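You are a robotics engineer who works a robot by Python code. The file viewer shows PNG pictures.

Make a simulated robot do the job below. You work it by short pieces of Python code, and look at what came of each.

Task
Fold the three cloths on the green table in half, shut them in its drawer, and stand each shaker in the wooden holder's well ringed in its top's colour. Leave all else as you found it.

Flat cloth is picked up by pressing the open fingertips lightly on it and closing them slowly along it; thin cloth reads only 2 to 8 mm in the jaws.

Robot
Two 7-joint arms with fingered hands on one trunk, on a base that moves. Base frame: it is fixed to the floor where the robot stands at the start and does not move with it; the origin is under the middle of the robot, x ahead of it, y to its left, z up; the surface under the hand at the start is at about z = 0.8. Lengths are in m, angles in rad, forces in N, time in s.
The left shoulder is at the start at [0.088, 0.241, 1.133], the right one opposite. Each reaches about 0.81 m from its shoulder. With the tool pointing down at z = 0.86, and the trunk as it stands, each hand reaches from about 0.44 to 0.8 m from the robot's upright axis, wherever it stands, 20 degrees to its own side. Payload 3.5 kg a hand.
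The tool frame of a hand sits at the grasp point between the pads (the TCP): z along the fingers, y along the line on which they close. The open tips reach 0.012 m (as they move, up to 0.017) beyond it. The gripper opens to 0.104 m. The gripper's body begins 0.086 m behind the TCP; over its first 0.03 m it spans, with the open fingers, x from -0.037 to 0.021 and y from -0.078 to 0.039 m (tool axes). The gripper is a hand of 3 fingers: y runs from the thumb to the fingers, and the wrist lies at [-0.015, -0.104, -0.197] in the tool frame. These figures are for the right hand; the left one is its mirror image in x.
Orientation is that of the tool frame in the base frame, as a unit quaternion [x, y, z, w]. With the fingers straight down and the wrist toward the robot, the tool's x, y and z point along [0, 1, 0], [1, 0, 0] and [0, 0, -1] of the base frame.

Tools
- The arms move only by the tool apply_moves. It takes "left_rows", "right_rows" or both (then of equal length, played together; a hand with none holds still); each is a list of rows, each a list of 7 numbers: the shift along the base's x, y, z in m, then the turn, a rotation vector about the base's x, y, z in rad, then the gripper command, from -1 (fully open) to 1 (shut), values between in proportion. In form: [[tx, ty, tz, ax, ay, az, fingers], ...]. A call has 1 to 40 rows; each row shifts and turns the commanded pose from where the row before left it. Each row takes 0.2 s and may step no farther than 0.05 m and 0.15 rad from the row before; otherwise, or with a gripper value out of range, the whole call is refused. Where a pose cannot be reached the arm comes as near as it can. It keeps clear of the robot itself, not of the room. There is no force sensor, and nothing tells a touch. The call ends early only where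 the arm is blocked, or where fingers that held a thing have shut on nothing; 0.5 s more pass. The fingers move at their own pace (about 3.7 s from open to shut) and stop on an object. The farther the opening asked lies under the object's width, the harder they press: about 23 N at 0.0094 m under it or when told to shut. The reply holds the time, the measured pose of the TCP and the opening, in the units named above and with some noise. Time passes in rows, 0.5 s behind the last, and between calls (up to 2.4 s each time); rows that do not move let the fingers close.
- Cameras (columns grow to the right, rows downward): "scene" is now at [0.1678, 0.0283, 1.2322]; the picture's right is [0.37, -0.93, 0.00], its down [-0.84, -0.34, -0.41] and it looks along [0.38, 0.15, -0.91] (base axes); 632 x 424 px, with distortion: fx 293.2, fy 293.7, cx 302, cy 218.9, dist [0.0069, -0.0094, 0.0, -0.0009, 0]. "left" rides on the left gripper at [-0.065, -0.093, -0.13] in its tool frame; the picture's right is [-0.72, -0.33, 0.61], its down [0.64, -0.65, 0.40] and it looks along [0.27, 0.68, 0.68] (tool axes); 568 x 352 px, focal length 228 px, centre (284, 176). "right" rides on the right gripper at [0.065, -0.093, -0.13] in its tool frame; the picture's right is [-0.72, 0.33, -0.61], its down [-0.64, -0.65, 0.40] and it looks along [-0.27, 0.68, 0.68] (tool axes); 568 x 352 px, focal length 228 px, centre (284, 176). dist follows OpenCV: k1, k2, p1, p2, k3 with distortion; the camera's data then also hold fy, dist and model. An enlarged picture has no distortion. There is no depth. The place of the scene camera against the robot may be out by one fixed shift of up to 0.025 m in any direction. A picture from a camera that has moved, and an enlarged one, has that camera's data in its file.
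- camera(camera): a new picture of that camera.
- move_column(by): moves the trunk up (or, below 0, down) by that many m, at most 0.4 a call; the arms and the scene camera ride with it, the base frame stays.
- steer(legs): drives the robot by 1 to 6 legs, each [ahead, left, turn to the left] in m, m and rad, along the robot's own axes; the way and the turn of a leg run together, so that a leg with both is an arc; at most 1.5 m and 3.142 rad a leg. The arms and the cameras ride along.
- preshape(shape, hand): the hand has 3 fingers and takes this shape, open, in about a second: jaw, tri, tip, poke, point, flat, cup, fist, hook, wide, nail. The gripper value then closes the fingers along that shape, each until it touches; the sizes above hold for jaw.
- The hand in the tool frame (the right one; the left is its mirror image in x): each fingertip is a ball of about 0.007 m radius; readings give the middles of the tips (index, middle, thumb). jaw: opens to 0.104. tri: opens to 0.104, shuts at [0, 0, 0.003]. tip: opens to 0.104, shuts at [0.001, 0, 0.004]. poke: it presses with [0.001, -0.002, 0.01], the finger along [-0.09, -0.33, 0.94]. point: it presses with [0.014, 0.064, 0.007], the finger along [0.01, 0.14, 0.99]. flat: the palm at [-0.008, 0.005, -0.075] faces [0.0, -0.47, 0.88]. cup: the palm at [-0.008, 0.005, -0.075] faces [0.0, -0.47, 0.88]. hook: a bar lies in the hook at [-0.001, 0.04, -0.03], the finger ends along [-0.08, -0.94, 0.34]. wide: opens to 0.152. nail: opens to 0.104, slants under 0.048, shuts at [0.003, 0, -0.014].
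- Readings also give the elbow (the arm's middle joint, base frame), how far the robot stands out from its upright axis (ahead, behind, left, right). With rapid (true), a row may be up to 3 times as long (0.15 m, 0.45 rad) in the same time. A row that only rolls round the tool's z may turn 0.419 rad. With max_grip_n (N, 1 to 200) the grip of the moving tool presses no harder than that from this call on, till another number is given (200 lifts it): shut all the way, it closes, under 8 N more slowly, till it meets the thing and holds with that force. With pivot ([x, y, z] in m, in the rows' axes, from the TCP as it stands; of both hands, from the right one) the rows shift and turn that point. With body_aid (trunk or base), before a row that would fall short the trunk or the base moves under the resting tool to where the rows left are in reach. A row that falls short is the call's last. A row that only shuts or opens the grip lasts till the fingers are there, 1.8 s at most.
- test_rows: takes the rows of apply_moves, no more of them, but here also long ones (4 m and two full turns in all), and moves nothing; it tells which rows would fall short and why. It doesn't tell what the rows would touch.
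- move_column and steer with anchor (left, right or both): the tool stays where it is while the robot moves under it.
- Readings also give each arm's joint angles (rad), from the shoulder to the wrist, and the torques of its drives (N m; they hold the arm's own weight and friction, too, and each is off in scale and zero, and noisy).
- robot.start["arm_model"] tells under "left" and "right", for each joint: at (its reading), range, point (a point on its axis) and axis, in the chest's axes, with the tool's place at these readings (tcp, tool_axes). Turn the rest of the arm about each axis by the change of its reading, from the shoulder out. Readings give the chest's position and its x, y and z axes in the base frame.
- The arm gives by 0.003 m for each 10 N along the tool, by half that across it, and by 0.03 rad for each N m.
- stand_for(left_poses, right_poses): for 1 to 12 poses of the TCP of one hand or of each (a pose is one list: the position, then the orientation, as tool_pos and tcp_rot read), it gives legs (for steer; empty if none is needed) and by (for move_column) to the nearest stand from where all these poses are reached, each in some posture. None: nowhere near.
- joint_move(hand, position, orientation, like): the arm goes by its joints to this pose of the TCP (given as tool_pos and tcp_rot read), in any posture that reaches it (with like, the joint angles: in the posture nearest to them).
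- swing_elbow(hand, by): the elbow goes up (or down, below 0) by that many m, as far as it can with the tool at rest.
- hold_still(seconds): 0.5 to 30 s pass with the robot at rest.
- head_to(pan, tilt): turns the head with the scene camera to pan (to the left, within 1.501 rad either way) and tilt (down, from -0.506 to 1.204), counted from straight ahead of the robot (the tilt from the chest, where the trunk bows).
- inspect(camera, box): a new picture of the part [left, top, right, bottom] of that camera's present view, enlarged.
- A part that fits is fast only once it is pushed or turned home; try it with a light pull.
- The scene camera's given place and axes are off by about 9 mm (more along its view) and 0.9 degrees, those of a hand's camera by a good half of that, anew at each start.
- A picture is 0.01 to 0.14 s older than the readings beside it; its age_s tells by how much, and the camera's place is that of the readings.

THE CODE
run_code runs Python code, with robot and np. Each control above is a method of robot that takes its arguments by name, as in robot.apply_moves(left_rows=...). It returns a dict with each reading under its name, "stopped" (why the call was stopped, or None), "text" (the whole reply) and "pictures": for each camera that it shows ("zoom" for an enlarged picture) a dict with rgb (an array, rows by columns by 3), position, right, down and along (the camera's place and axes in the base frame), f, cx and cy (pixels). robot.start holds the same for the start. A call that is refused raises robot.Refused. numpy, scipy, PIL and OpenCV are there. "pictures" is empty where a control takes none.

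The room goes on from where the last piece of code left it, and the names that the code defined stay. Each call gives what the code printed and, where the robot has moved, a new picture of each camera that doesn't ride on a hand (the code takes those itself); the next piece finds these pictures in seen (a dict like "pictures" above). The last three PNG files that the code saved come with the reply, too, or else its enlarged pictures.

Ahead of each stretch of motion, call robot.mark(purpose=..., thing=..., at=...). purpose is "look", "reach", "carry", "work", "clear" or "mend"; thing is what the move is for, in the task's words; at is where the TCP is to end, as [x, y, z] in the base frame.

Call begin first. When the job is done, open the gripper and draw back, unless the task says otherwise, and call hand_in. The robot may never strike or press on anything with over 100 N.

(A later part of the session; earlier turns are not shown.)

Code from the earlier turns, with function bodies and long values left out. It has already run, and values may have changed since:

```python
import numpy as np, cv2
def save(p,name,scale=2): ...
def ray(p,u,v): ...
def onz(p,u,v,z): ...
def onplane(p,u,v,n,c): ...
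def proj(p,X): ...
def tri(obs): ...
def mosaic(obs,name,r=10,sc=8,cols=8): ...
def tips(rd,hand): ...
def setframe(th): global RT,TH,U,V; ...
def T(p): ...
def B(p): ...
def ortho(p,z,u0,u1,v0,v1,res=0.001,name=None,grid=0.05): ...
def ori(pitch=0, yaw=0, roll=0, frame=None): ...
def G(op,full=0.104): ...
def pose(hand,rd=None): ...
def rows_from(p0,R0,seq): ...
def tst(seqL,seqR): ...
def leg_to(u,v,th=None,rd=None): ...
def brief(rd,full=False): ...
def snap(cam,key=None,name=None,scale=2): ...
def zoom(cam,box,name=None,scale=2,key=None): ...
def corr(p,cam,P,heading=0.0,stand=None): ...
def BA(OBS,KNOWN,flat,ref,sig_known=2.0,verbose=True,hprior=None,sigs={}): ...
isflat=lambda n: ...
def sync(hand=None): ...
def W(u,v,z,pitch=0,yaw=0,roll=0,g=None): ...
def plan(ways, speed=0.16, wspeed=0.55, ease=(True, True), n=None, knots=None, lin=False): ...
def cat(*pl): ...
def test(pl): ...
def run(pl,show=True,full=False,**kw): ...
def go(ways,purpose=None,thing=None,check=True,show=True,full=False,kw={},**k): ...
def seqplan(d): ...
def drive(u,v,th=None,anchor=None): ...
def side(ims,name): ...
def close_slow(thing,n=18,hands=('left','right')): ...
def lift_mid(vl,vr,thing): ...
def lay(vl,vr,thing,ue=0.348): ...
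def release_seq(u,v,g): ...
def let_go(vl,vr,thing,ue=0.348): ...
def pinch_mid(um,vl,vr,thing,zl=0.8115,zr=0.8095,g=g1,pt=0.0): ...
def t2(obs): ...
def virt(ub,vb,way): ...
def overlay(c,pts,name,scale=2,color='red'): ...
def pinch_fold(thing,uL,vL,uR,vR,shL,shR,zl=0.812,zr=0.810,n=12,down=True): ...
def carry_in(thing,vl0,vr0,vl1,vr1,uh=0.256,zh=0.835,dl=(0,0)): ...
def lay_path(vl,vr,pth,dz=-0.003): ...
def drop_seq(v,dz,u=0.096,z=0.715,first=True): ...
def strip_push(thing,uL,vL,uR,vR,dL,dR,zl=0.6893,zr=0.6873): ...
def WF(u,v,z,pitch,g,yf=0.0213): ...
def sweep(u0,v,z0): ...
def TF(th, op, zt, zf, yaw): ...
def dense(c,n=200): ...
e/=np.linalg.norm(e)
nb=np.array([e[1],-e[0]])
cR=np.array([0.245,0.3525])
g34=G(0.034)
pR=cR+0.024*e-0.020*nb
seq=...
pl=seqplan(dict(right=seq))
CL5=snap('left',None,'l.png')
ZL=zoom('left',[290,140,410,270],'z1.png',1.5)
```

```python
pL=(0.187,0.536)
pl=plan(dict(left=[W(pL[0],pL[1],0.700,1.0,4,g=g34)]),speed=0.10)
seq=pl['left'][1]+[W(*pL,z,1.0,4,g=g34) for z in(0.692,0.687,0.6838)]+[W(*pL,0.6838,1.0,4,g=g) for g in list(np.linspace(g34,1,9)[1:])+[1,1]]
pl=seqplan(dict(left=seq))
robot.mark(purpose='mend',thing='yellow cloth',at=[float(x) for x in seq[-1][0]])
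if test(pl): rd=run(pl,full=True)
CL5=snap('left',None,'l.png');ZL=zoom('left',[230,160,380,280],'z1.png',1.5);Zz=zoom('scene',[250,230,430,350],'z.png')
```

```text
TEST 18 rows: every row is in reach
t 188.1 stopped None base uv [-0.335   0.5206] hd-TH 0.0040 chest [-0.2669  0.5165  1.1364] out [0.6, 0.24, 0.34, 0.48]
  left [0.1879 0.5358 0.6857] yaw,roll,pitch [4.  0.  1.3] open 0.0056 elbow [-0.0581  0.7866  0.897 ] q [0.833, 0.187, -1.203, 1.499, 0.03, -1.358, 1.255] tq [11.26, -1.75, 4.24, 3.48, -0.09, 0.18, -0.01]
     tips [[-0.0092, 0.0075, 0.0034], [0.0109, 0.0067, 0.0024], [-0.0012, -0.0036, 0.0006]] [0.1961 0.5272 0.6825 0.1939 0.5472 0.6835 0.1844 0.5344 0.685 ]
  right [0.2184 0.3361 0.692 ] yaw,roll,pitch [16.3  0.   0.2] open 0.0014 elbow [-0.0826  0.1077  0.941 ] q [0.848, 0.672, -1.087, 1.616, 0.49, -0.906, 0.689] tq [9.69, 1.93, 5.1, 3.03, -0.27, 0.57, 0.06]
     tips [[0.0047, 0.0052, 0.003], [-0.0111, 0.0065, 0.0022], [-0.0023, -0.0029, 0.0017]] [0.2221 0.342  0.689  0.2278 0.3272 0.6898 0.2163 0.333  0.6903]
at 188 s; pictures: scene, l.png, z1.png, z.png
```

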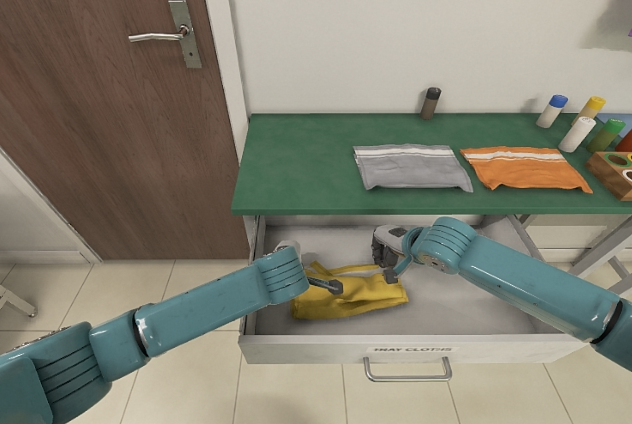

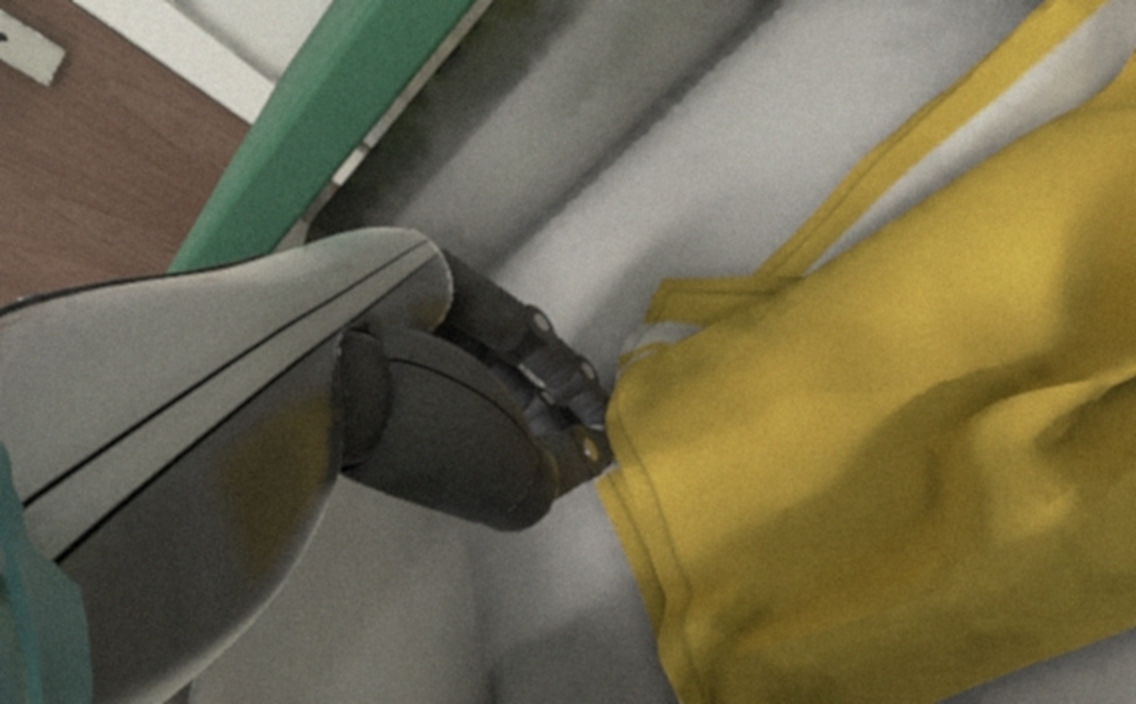

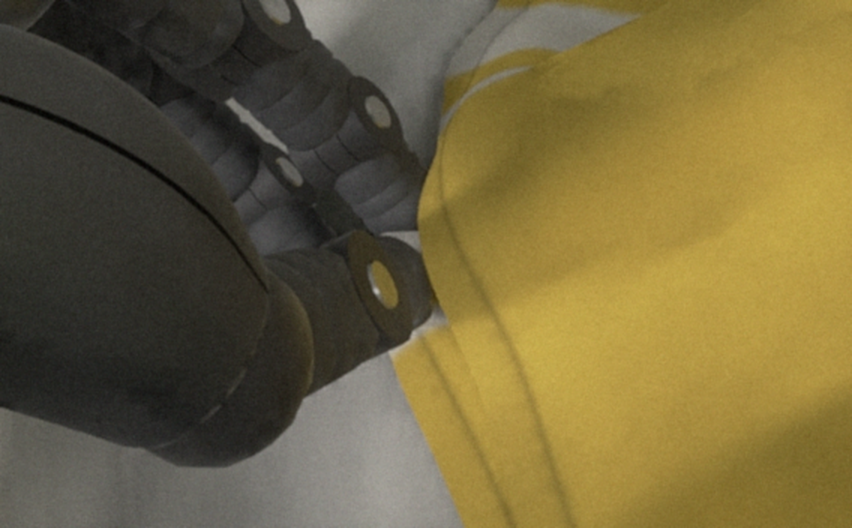

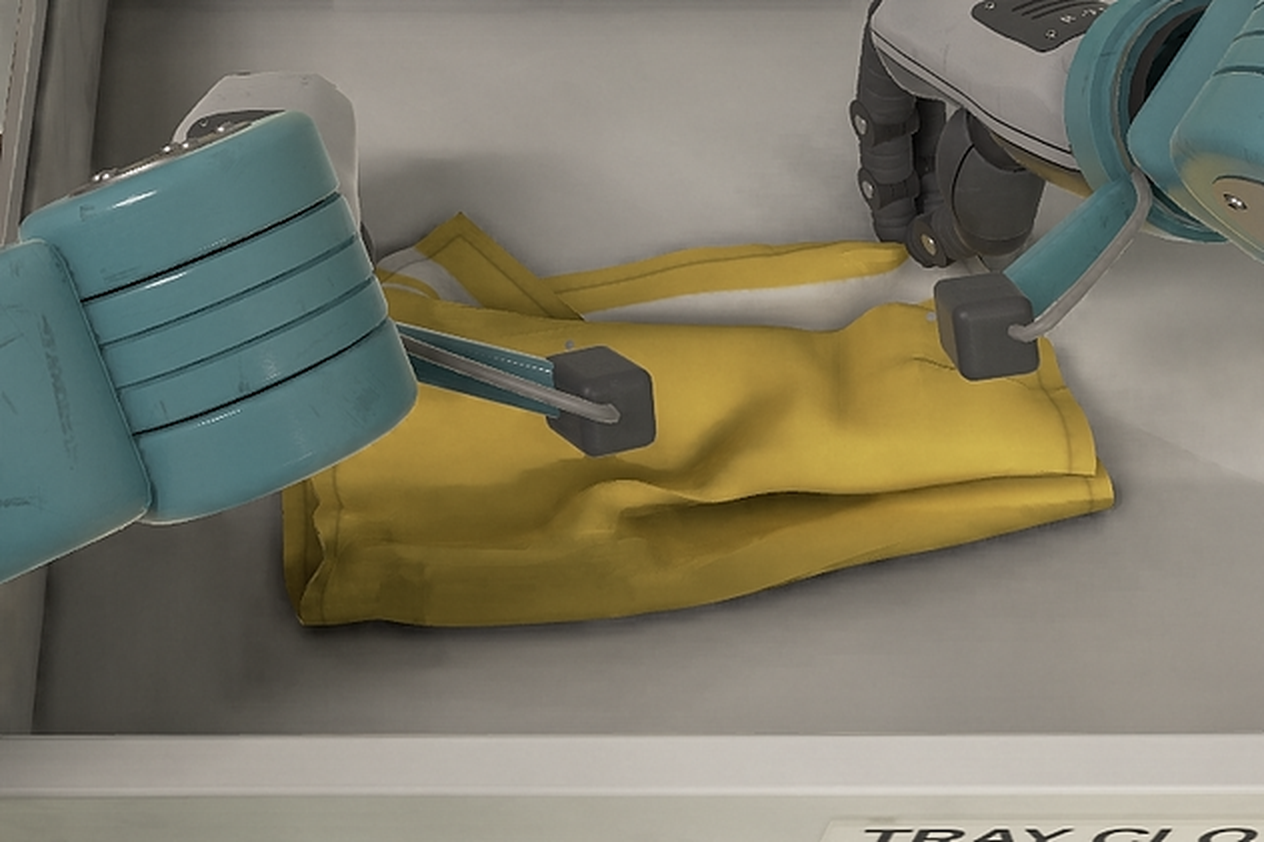

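```python
rd=go(dict(left=[W(0.198,0.545,0.76,0,2),W(0.21,0.557,0.88,0,0),W(0.232,0.562,0.985,3,0)],right=[W(0.212,0.340,0.762,0,8),W(0.21,0.351,0.88,0,0),W(0.232,0.356,0.985,3,0)]),'mend','yellow cloth',speed=0.13,full=True)
CL5=snap('left',None,'l.png');CR5=snap('right',None,'r.png');Zz=zoom('scene',[220,110,460,300],'z.png')
```

```text
TEST 14 rows: every row is in reach
t 191.4 stopped None base uv [-0.335   0.5206] hd-TH 0.0040 chest [-0.2668  0.5164  1.1368] out [0.62, 0.24, 0.35, 0.46]
  left [0.2317 0.5617 0.9855] yaw,roll,pitch [-0.2 -0.   3.1] open 0.0008 elbow [0.0352 0.8028 1.033 ] q [1.363, 0.229, -0.935, 1.787, 0.536, -1.866, 1.018] tq [18.07, -0.46, 7.27, 1.67, -0.55, 0.26, -0.04]
     tips [[-0.0045, 0.0059, 0.0033], [0.0122, 0.0072, 0.0025], [0.0034, -0.0014, 0.0004]] [0.2377 0.5571 0.9825 0.239  0.5738 0.9834 0.2303 0.5651 0.985 ]
  right [0.233  0.3575 0.9863] yaw,roll,pitch [0.  0.1 2.9] open 0.0011 elbow [0.0016 0.1311 1.038 ] q [1.325, 0.572, -0.855, 1.944, 0.714, -1.765, 0.932] tq [11.27, 0.87, 5.0, 1.13, -0.79, 0.32, -0.02]
     tips [[0.0047, 0.0052, 0.003], [-0.0111, 0.0065, 0.0022], [-0.0003, -0.0028, 0.0009]] [0.2384 0.3623 0.9836 0.2396 0.3464 0.9844 0.2303 0.3572 0.9853]
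at 194 s; pictures: scene, l.png, r.png, z.png
```

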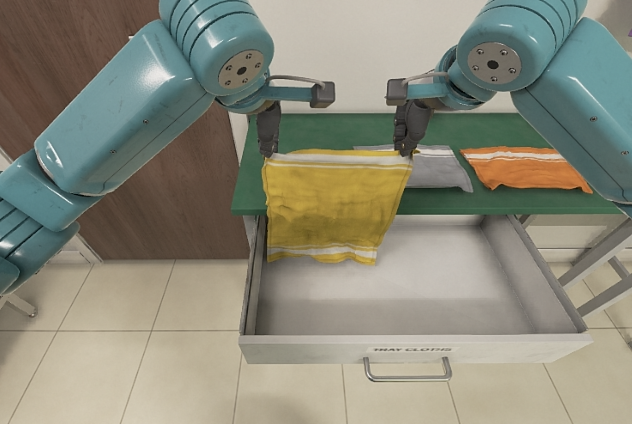

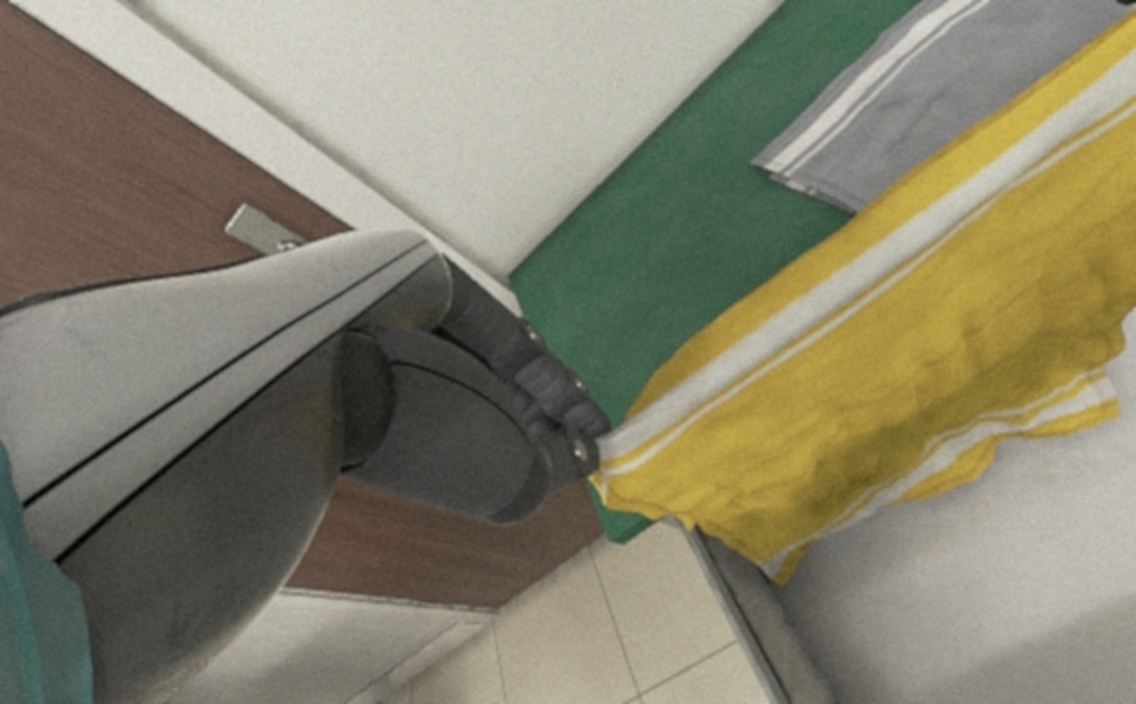

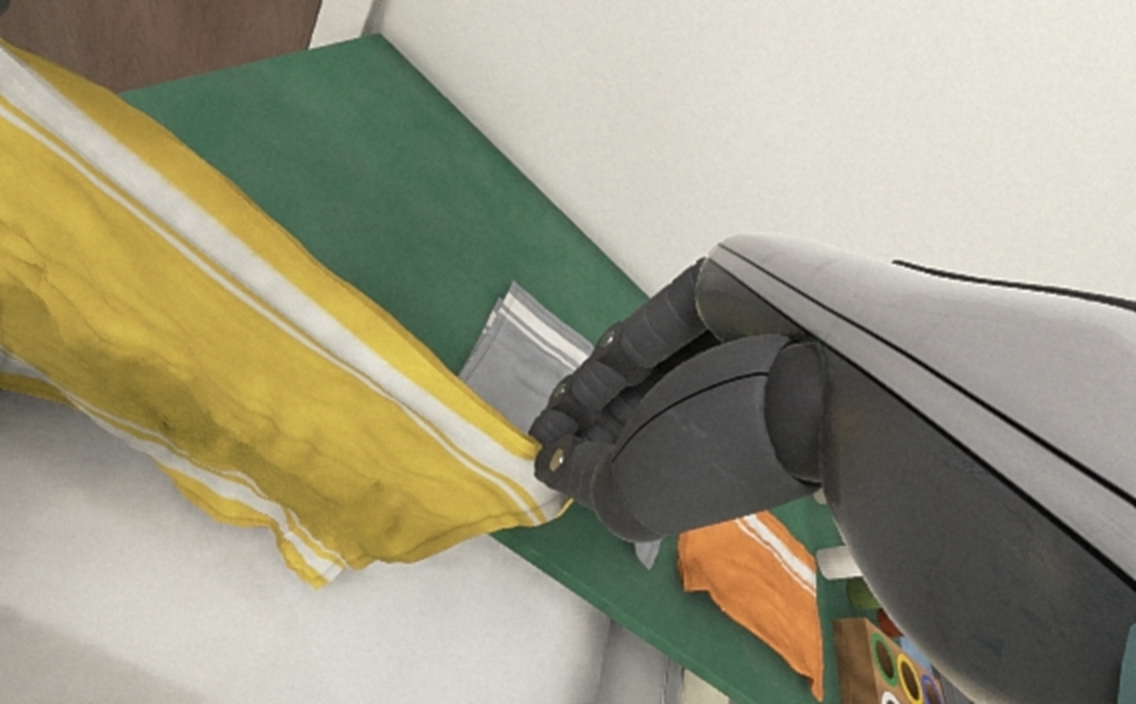

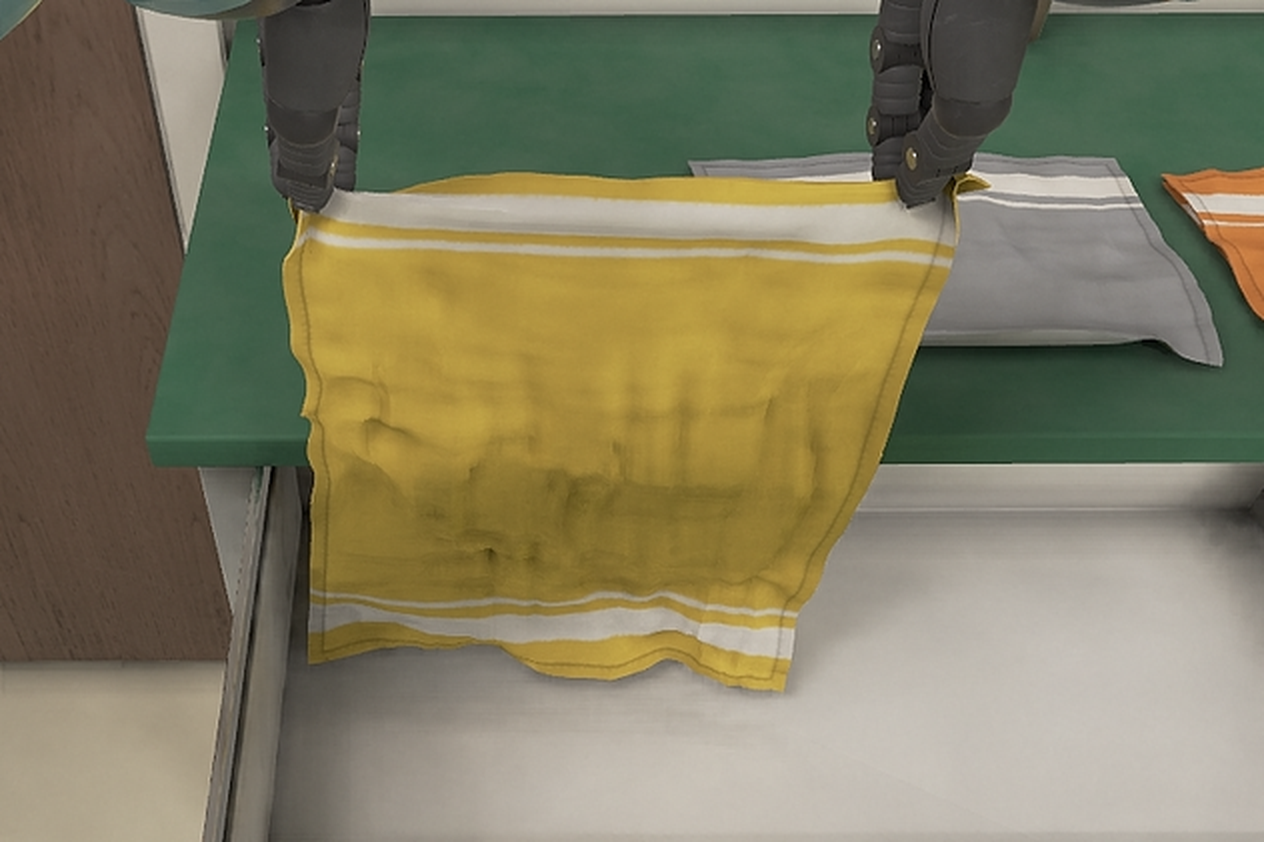

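```python
pth=[(0.266,0.988,6),(0.238,0.957,6),(0.175,0.897,5),(0.122,0.848,5),(0.122,0.812,3),(0.142,0.778,0)]
rd=go(dict(left=[W(u,0.562,z,p) for u,z,p in pth],right=[W(u,0.356,z,p) for u,z,p in pth]),'work','yellow cloth',speed=0.11,full=True)
CL5=snap('left',None,'l.png');CR5=snap('right',None,'r.png');Zz=zoom('scene',[240,210,440,350],'z.png')
```

```text
TEST 17 rows: every row is in reach
t 198.2 stopped None base uv [-0.335   0.5206] hd-TH 0.0040 chest [-0.2665  0.5164  1.1363] out [0.53, 0.24, 0.39, 0.49]
  left [0.1425 0.5616 0.7783] yaw,roll,pitch [ 0.  -0.  -0.2] open 0.0008 elbow [-0.0419  0.8398  0.925 ] q [0.937, 0.367, -1.216, 1.957, 0.222, -1.642, 1.248] tq [14.09, 0.24, 7.03, 4.04, -0.69, 0.02, -0.02]
     tips [[-0.0045, 0.0059, 0.0033], [0.0122, 0.0072, 0.0025], [0.0034, -0.0014, 0.0004]] [0.1484 0.5571 0.775  0.1497 0.5738 0.7758 0.1411 0.565  0.7779]
  right [0.1432 0.3571 0.7786] yaw,roll,pitch [ 0.2  0.1 -0.1] open 0.0011 elbow [-0.0906  0.095   0.946 ] q [0.833, 0.724, -1.066, 2.128, 0.326, -1.47, 1.145] tq [8.3, 2.46, 4.94, 3.03, -0.82, 0.1, 0.01]
     tips [[0.0047, 0.0052, 0.003], [-0.0111, 0.0065, 0.0022], [-0.0003, -0.0028, 0.0009]] [0.1484 0.3618 0.7756 0.1498 0.3461 0.7764 0.1404 0.3568 0.7777]
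at 198 s; pictures: scene, l.png, r.png, z.png
```

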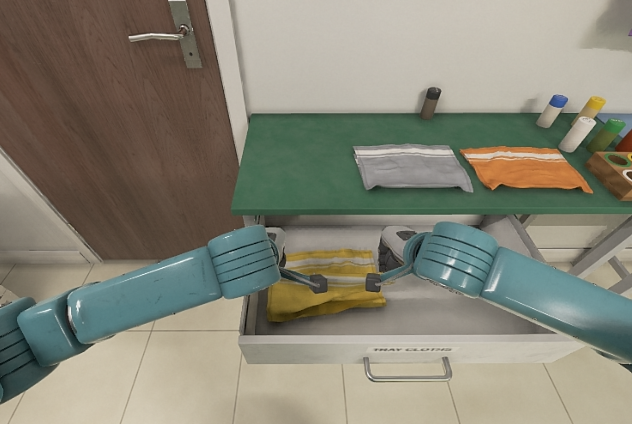

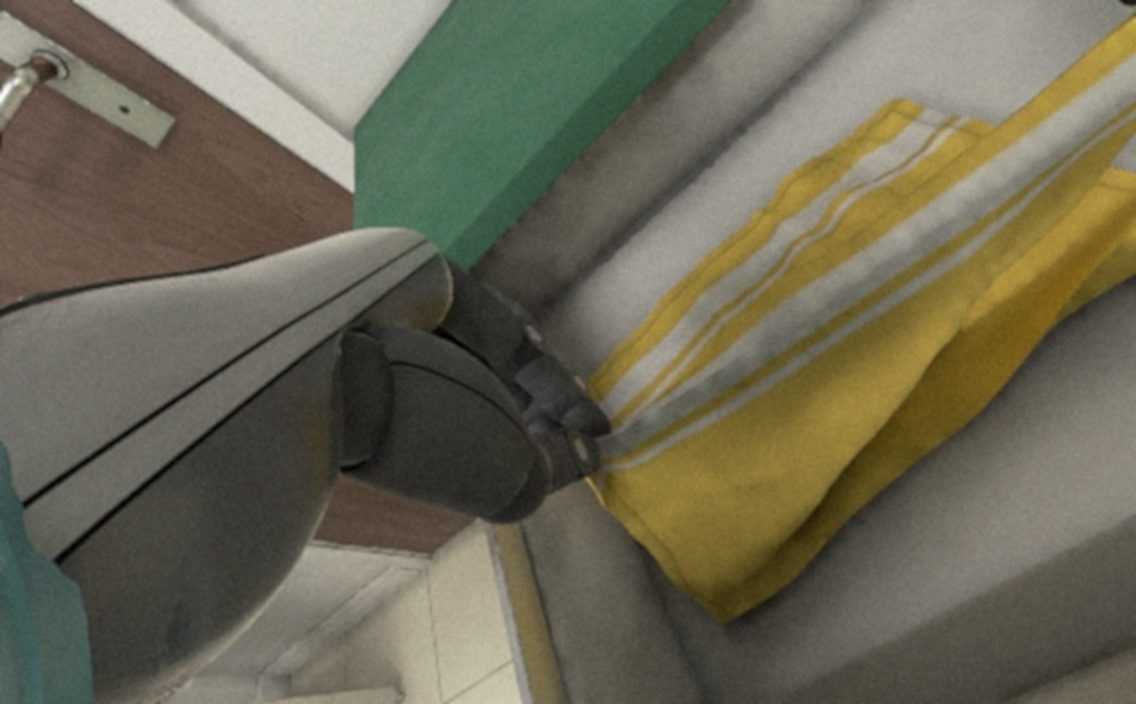

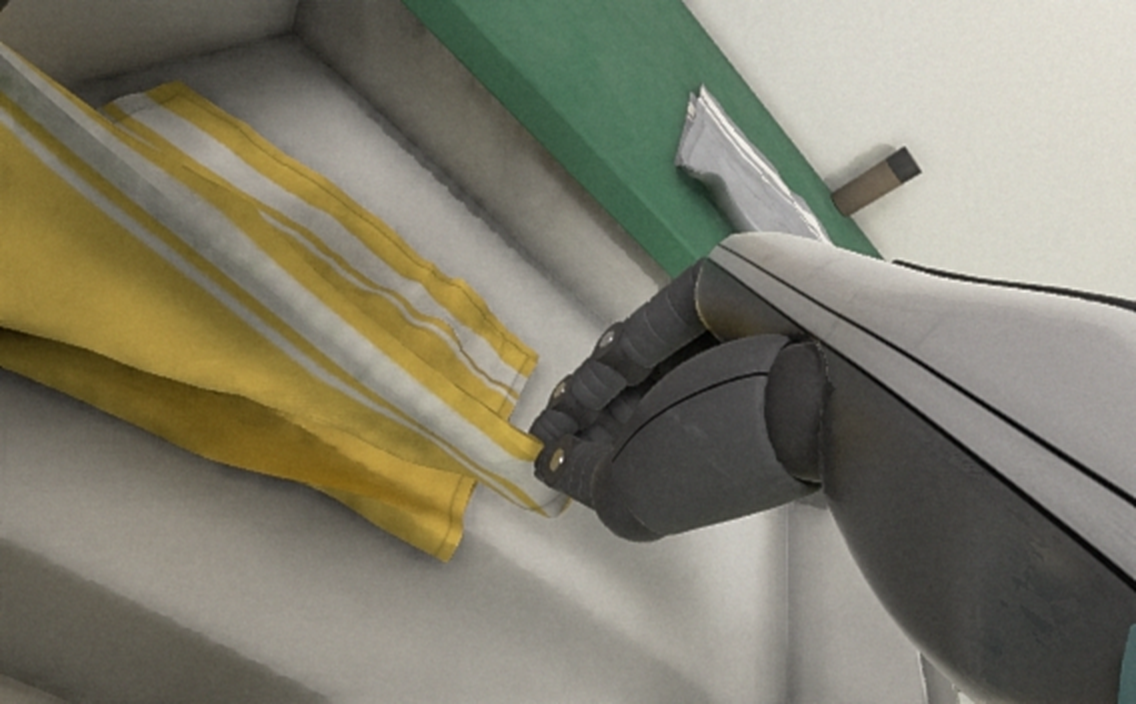

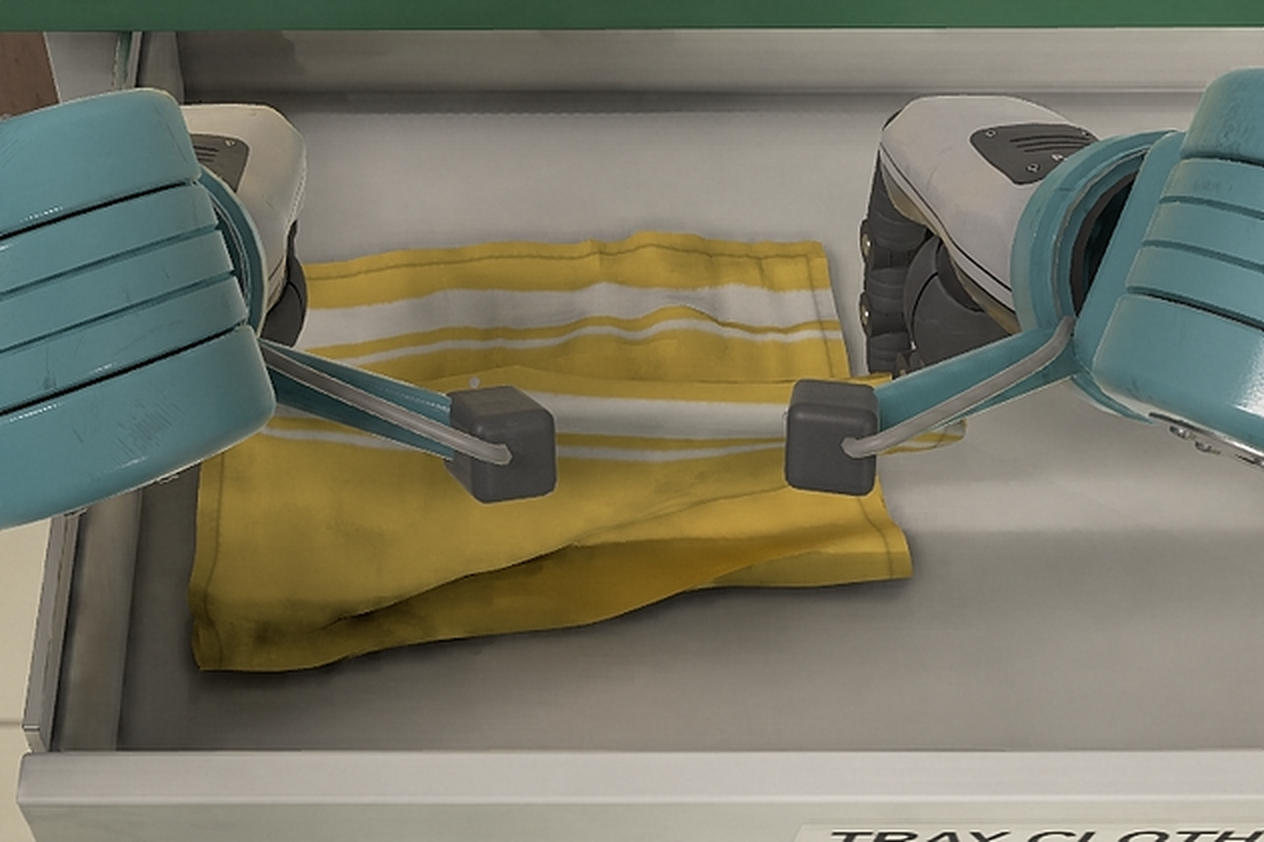

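```python
S=snap('scene',name='s.png');CL=snap('left',name='l.png');CR=snap('right',name='r.png')
print(T(S['position']))
```

```text
[-0.1452  0.5159  1.2499]
at 198 s; pictures: s.png, l.png, r.png
```

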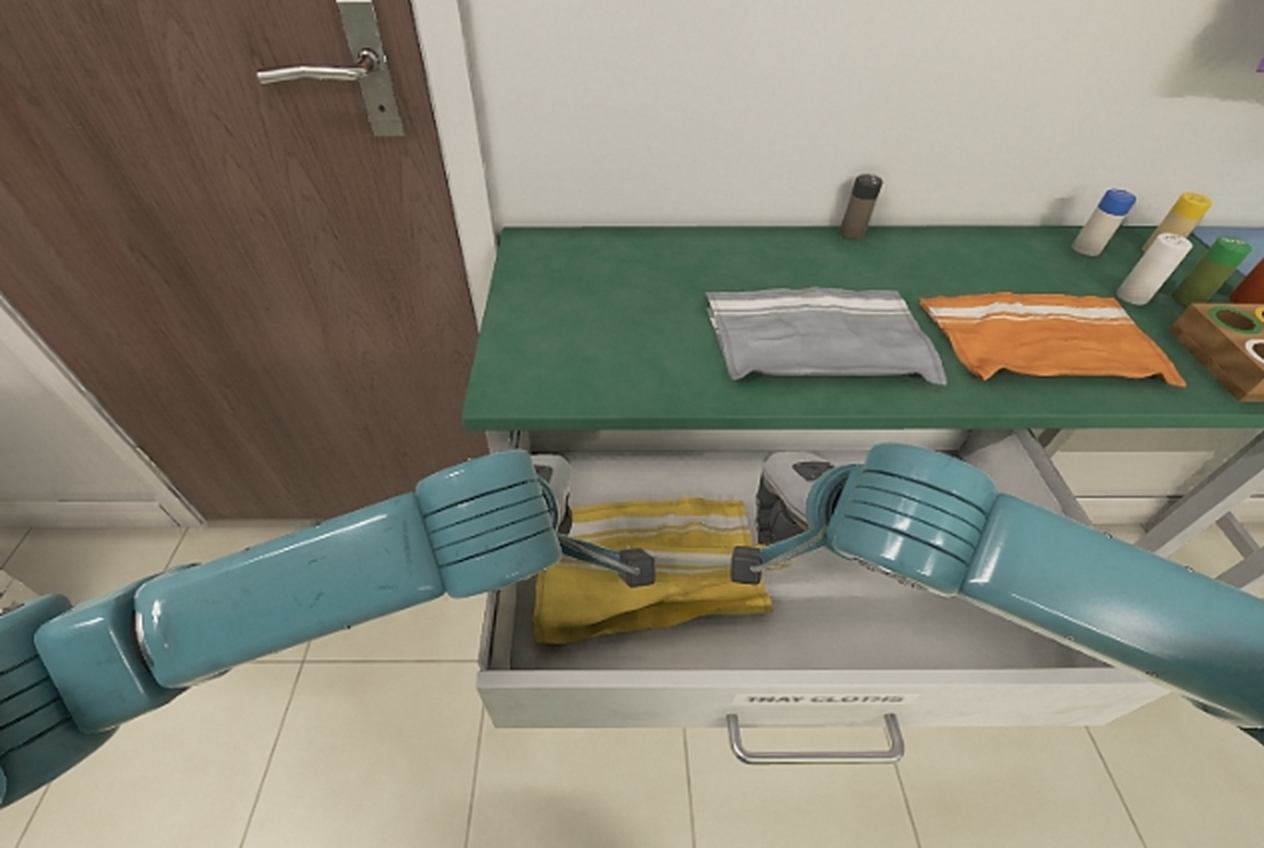

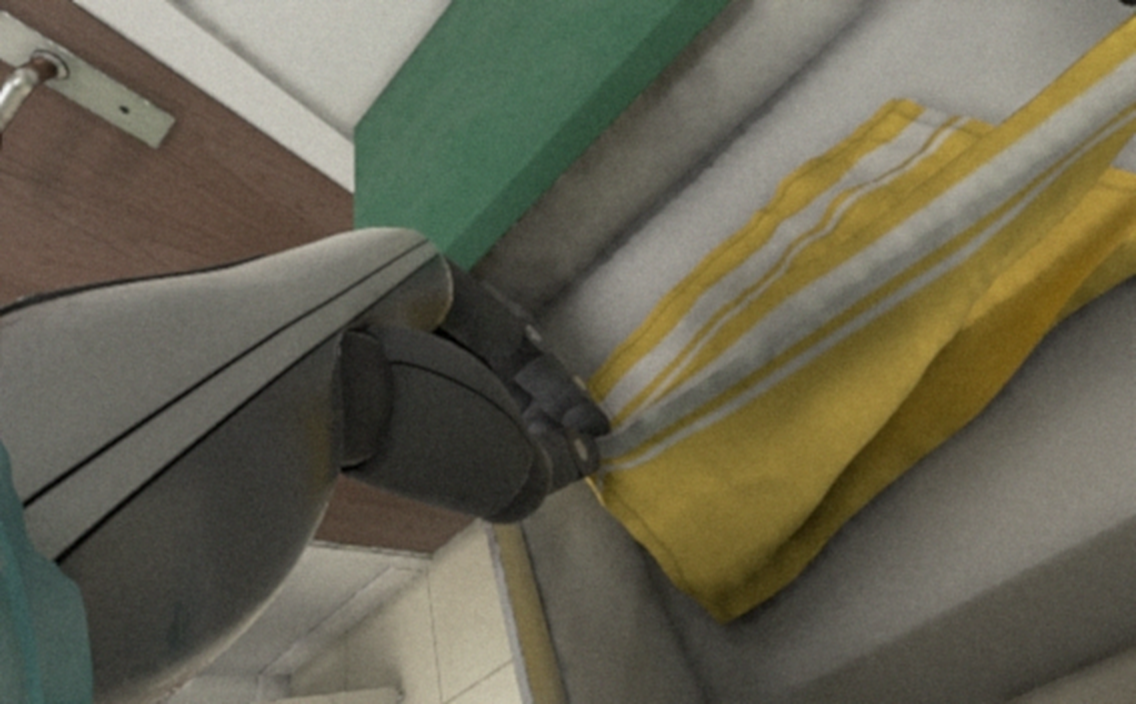

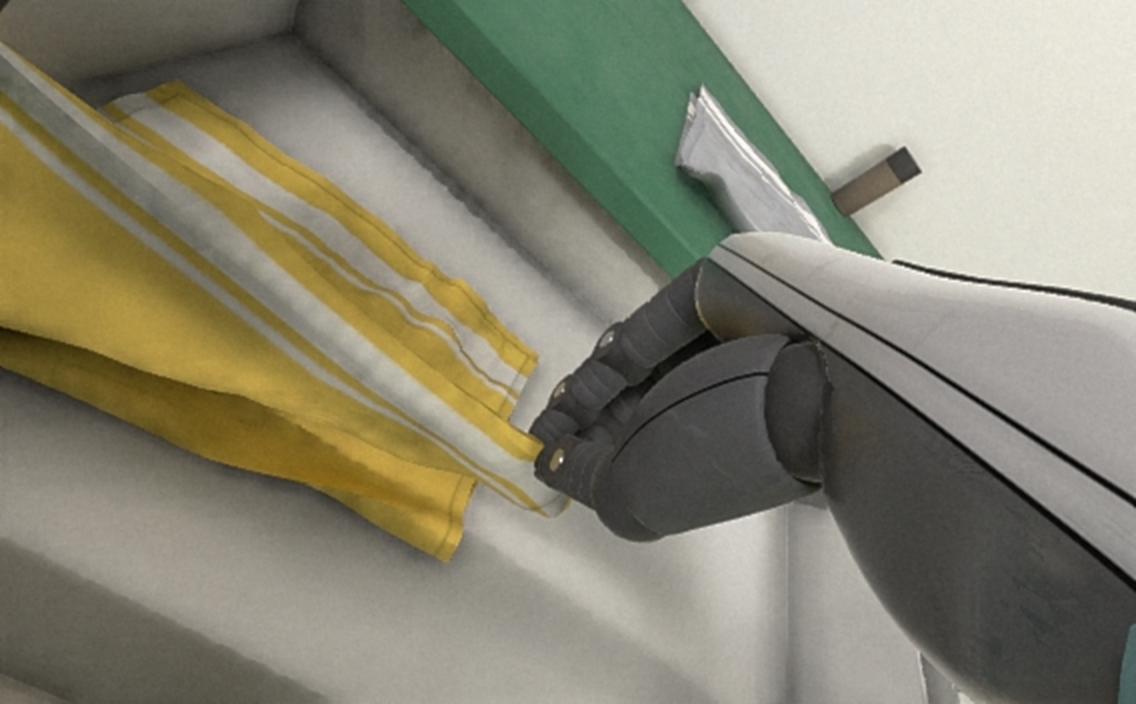

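```python
def oz(c,x,y,z): return T(onz(c,x/2-0.25,y/2-0.25,z)).round(4)
print('far right corner',t2([(CL,897,98),(CR,538,354),(S,746,502)]), oz(CL,897,98,0.677),oz(CR,538,354,0.677),oz(S,746,502,0.677))
print('far left corner',oz(CR,180,82,0.677))
print('bend right',t2([(CR,450,561),(S,772,612)]),'fold2',t2([(CR,475,479),(S,770,597)]))
print('bend left',t2([(CL,728,621),(S,538,643)]))
Z=zoom('scene',[240,220,420,340],name='z.png')
a=zoom('right',[130,150,330,300],name='z2.png')
```

```text
far right corner (array([0.2548, 0.3514, 0.6874]), [0.0006, 0.0016, 0.0015]) [0.2635 0.3447 0.677 ] [0.2647 0.3497 0.677 ] [0.2624 0.3468 0.677 ]
far left corner [0.2466 0.5936 0.677 ]
bend right (array([0.1181, 0.3447, 0.6915]), [0.002, 0.002]) fold2 (array([0.466 , 0.1406, 0.03  ]), [0.0037, 0.0037])
bend left (array([0.0897, 0.5804, 0.6776]), [0.0019, 0.0019])
at 198 s; pictures: z.png, z2.png
```

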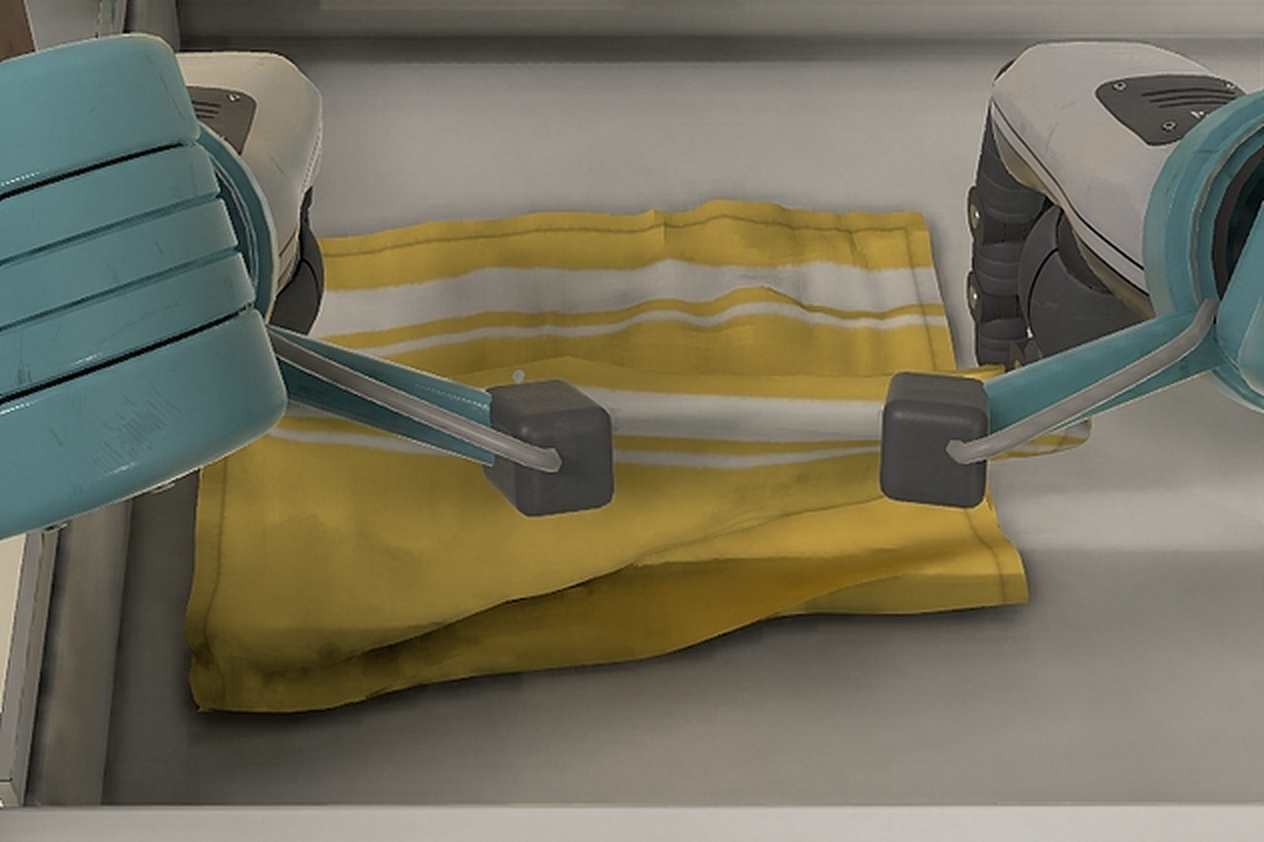

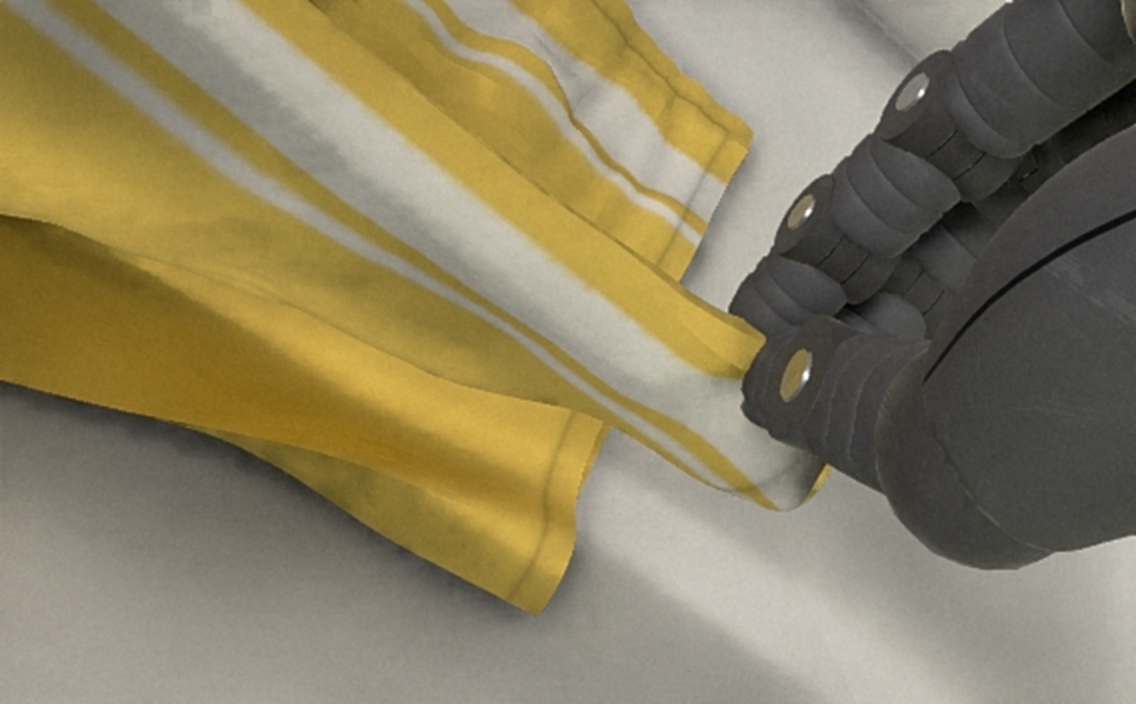

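```python
ways=dict(left=[W(0.112,0.563,0.803),W(0.090,0.565,0.803),W(0.080,0.566,0.785),W(0.112,0.568,0.773),W(0.152,0.569,0.748),W(0.180,0.570,0.718)],
 right=[W(0.115,0.358,0.808),W(0.092,0.360,0.808),W(0.080,0.361,0.785),W(0.118,0.363,0.773),W(0.162,0.364,0.748),W(0.192,0.365,0.718)])
w1={k:v[:3] for k,v in ways.items()}
pl=plan(ways,speed=0.08);test(pl)
pl=plan(w1,speed=0.08);
if test(pl):
    robot.mark(purpose='mend',thing='yellow cloth',at=ways['right'][-1][0].tolist());run(pl,full=True)
    Z=zoom('scene',[240,220,420,360],name='z.png');CL=snap('left',name='l.png');CR=snap('right',name='r.png')
```

```text
TEST 16 rows: every row is in reach
TEST 8 rows: every row is in reach
t 200.3 stopped None base uv [-0.335   0.5206] hd-TH 0.0040 chest [-0.2663  0.5165  1.1358] out [0.46, 0.24, 0.4, 0.5]
  left [0.0799 0.5661 0.7853] yaw,roll,pitch [ 0.  0. -0.] open 0.0008 elbow [-0.0598  0.8502  0.913 ] q [0.871, 0.403, -1.278, 2.178, 0.15, -1.798, 1.333] tq [11.51, 0.13, 6.31, 4.08, -0.57, 0.07, -0.06]
     tips [[-0.0045, 0.0059, 0.0033], [0.0122, 0.0072, 0.0025], [0.0034, -0.0014, 0.0004]] [0.0858 0.5616 0.782  0.0871 0.5783 0.7828 0.0785 0.5695 0.7849]
  right [0.0807 0.362  0.7856] yaw,roll,pitch [ 0.1  0.1 -0.1] open 0.0011 elbow [-0.1107  0.0831  0.942 ] q [0.757, 0.773, -1.117, 2.349, 0.239, -1.599, 1.248] tq [6.2, 1.97, 4.17, 2.98, -0.92, 0.2, 0.06]
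     tips [[0.0047, 0.0052, 0.003], [-0.0111, 0.0065, 0.0022], [-0.0003, -0.0028, 0.0009]] [0.0859 0.3667 0.7826 0.0873 0.3509 0.7834 0.0779 0.3617 0.7847]
at 200 s; pictures: scene, z.png, l.png, r.png
```

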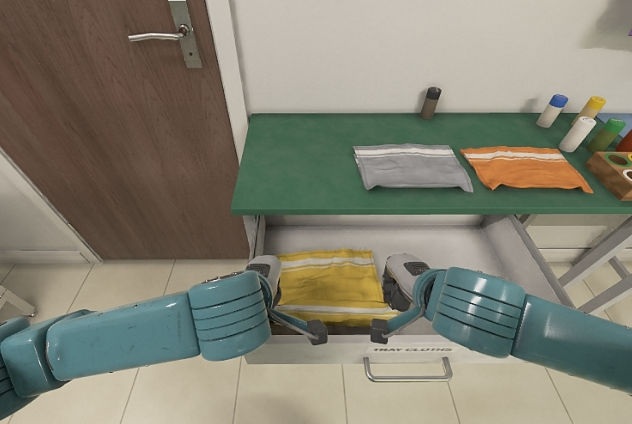

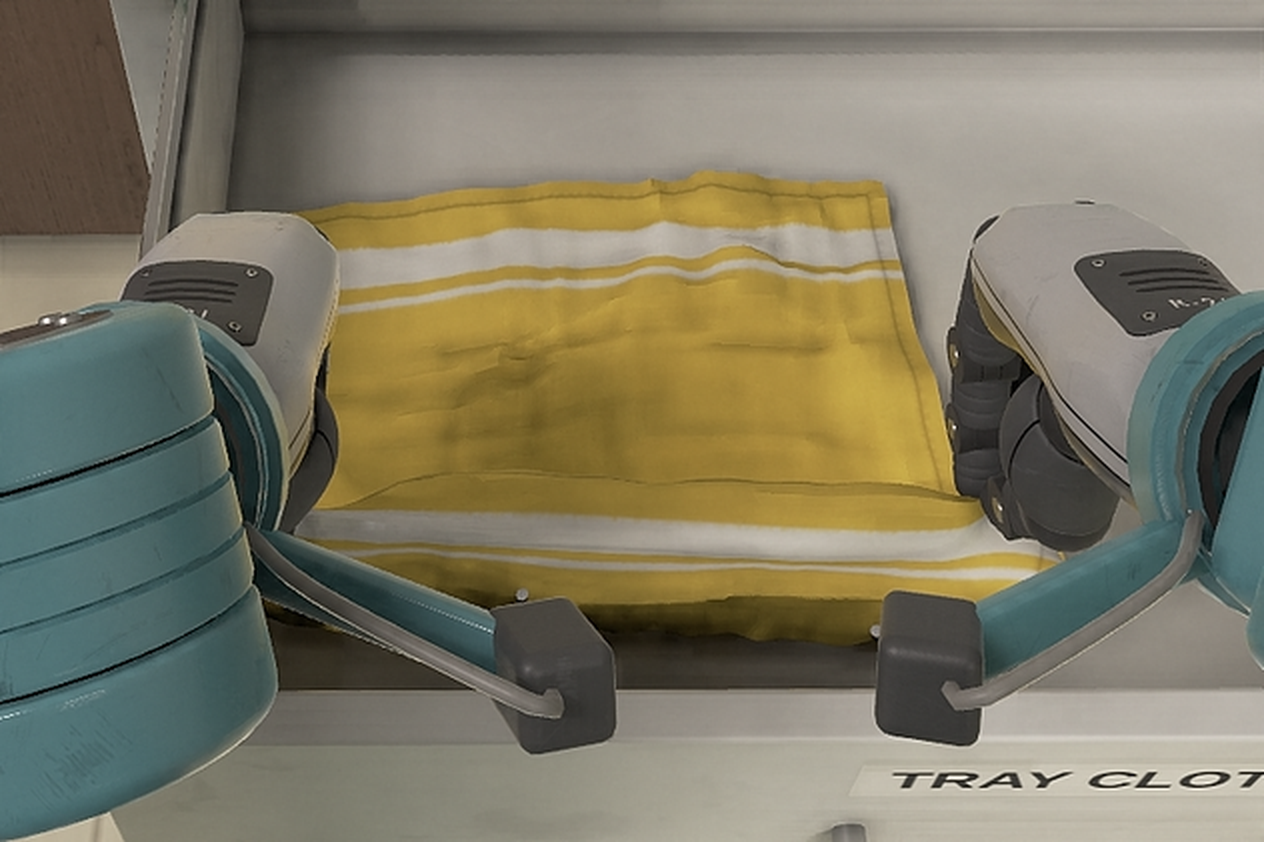

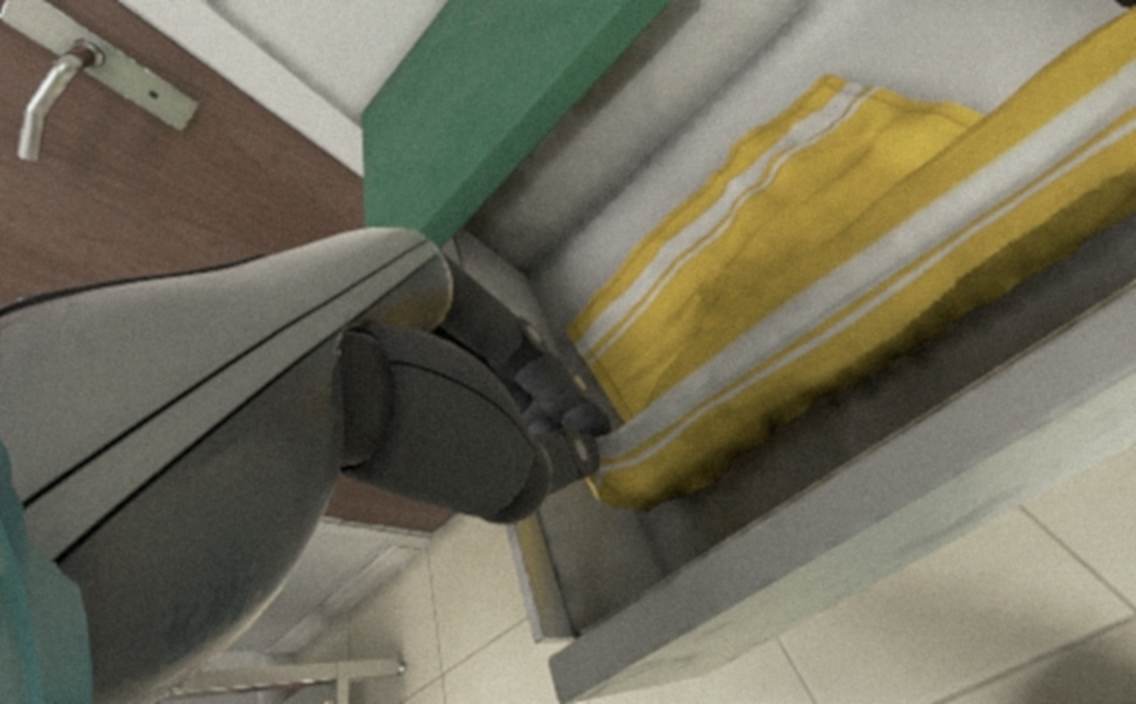

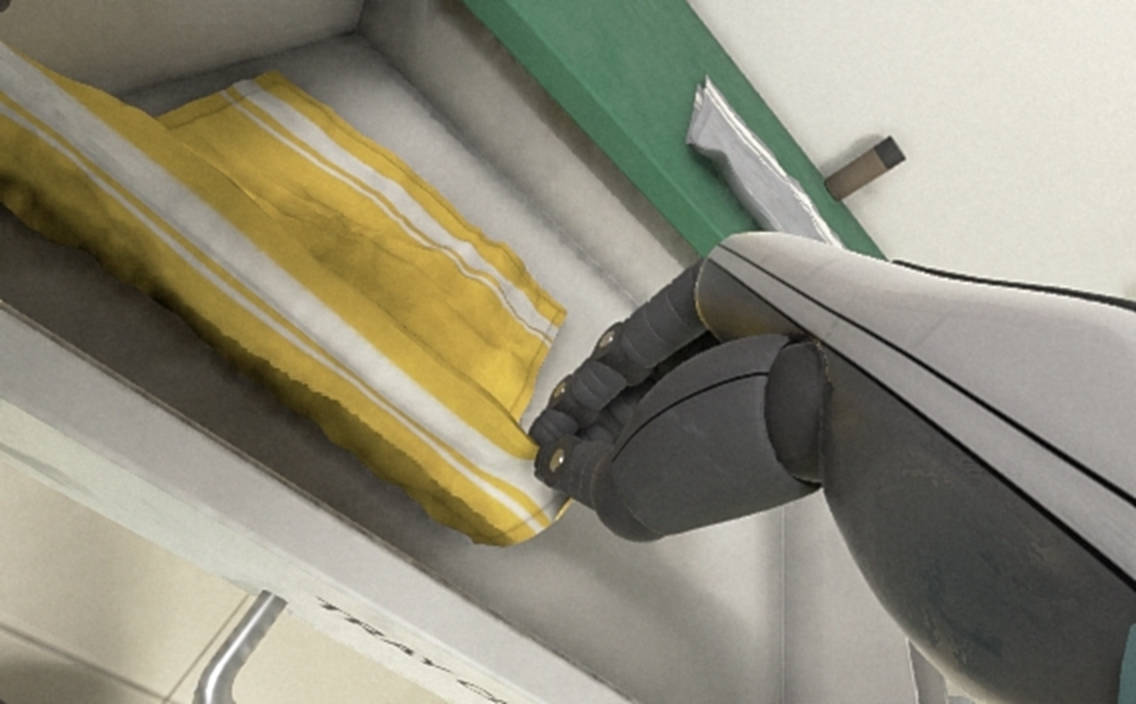

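```python
w2={k:v[3:] for k,v in ways.items()}
go(w2,'work','yellow cloth',speed=0.07,full=False)
Z=zoom('scene',[240,220,420,360],name='z.png');CL=snap('left',name='l.png');CR=snap('right',name='r.png')
```

```text
TEST 12 rows: every row is in reach
t 203.2 stopped None base uv [-0.335   0.5206] hd-TH 0.0040 chest [-0.2665  0.5164  1.1363] out [0.58, 0.24, 0.39, 0.46]
  left [0.1808 0.5697 0.718 ] yaw,roll,pitch [ 0.  -0.  -0.2] open 0.0008 elbow [-0.0459  0.8362  0.92  ] q [0.915, 0.354, -1.246, 1.702, 0.188, -1.393, 1.227] tq [13.94, -0.58, 6.89, 4.15, -0.66, 0.12, -0.04]
  right [0.1929 0.366  0.7194] yaw,roll,pitch [ 0.1  0.1 -0.1] open 0.0011 elbow [-0.0764  0.125   0.932 ] q [0.848, 0.607, -1.119, 1.801, 0.279, -1.257, 1.101] tq [8.91, 1.42, 4.94, 3.03, -0.79, 0.31, 0.04]
at 203 s; pictures: scene, z.png, l.png, r.png
```

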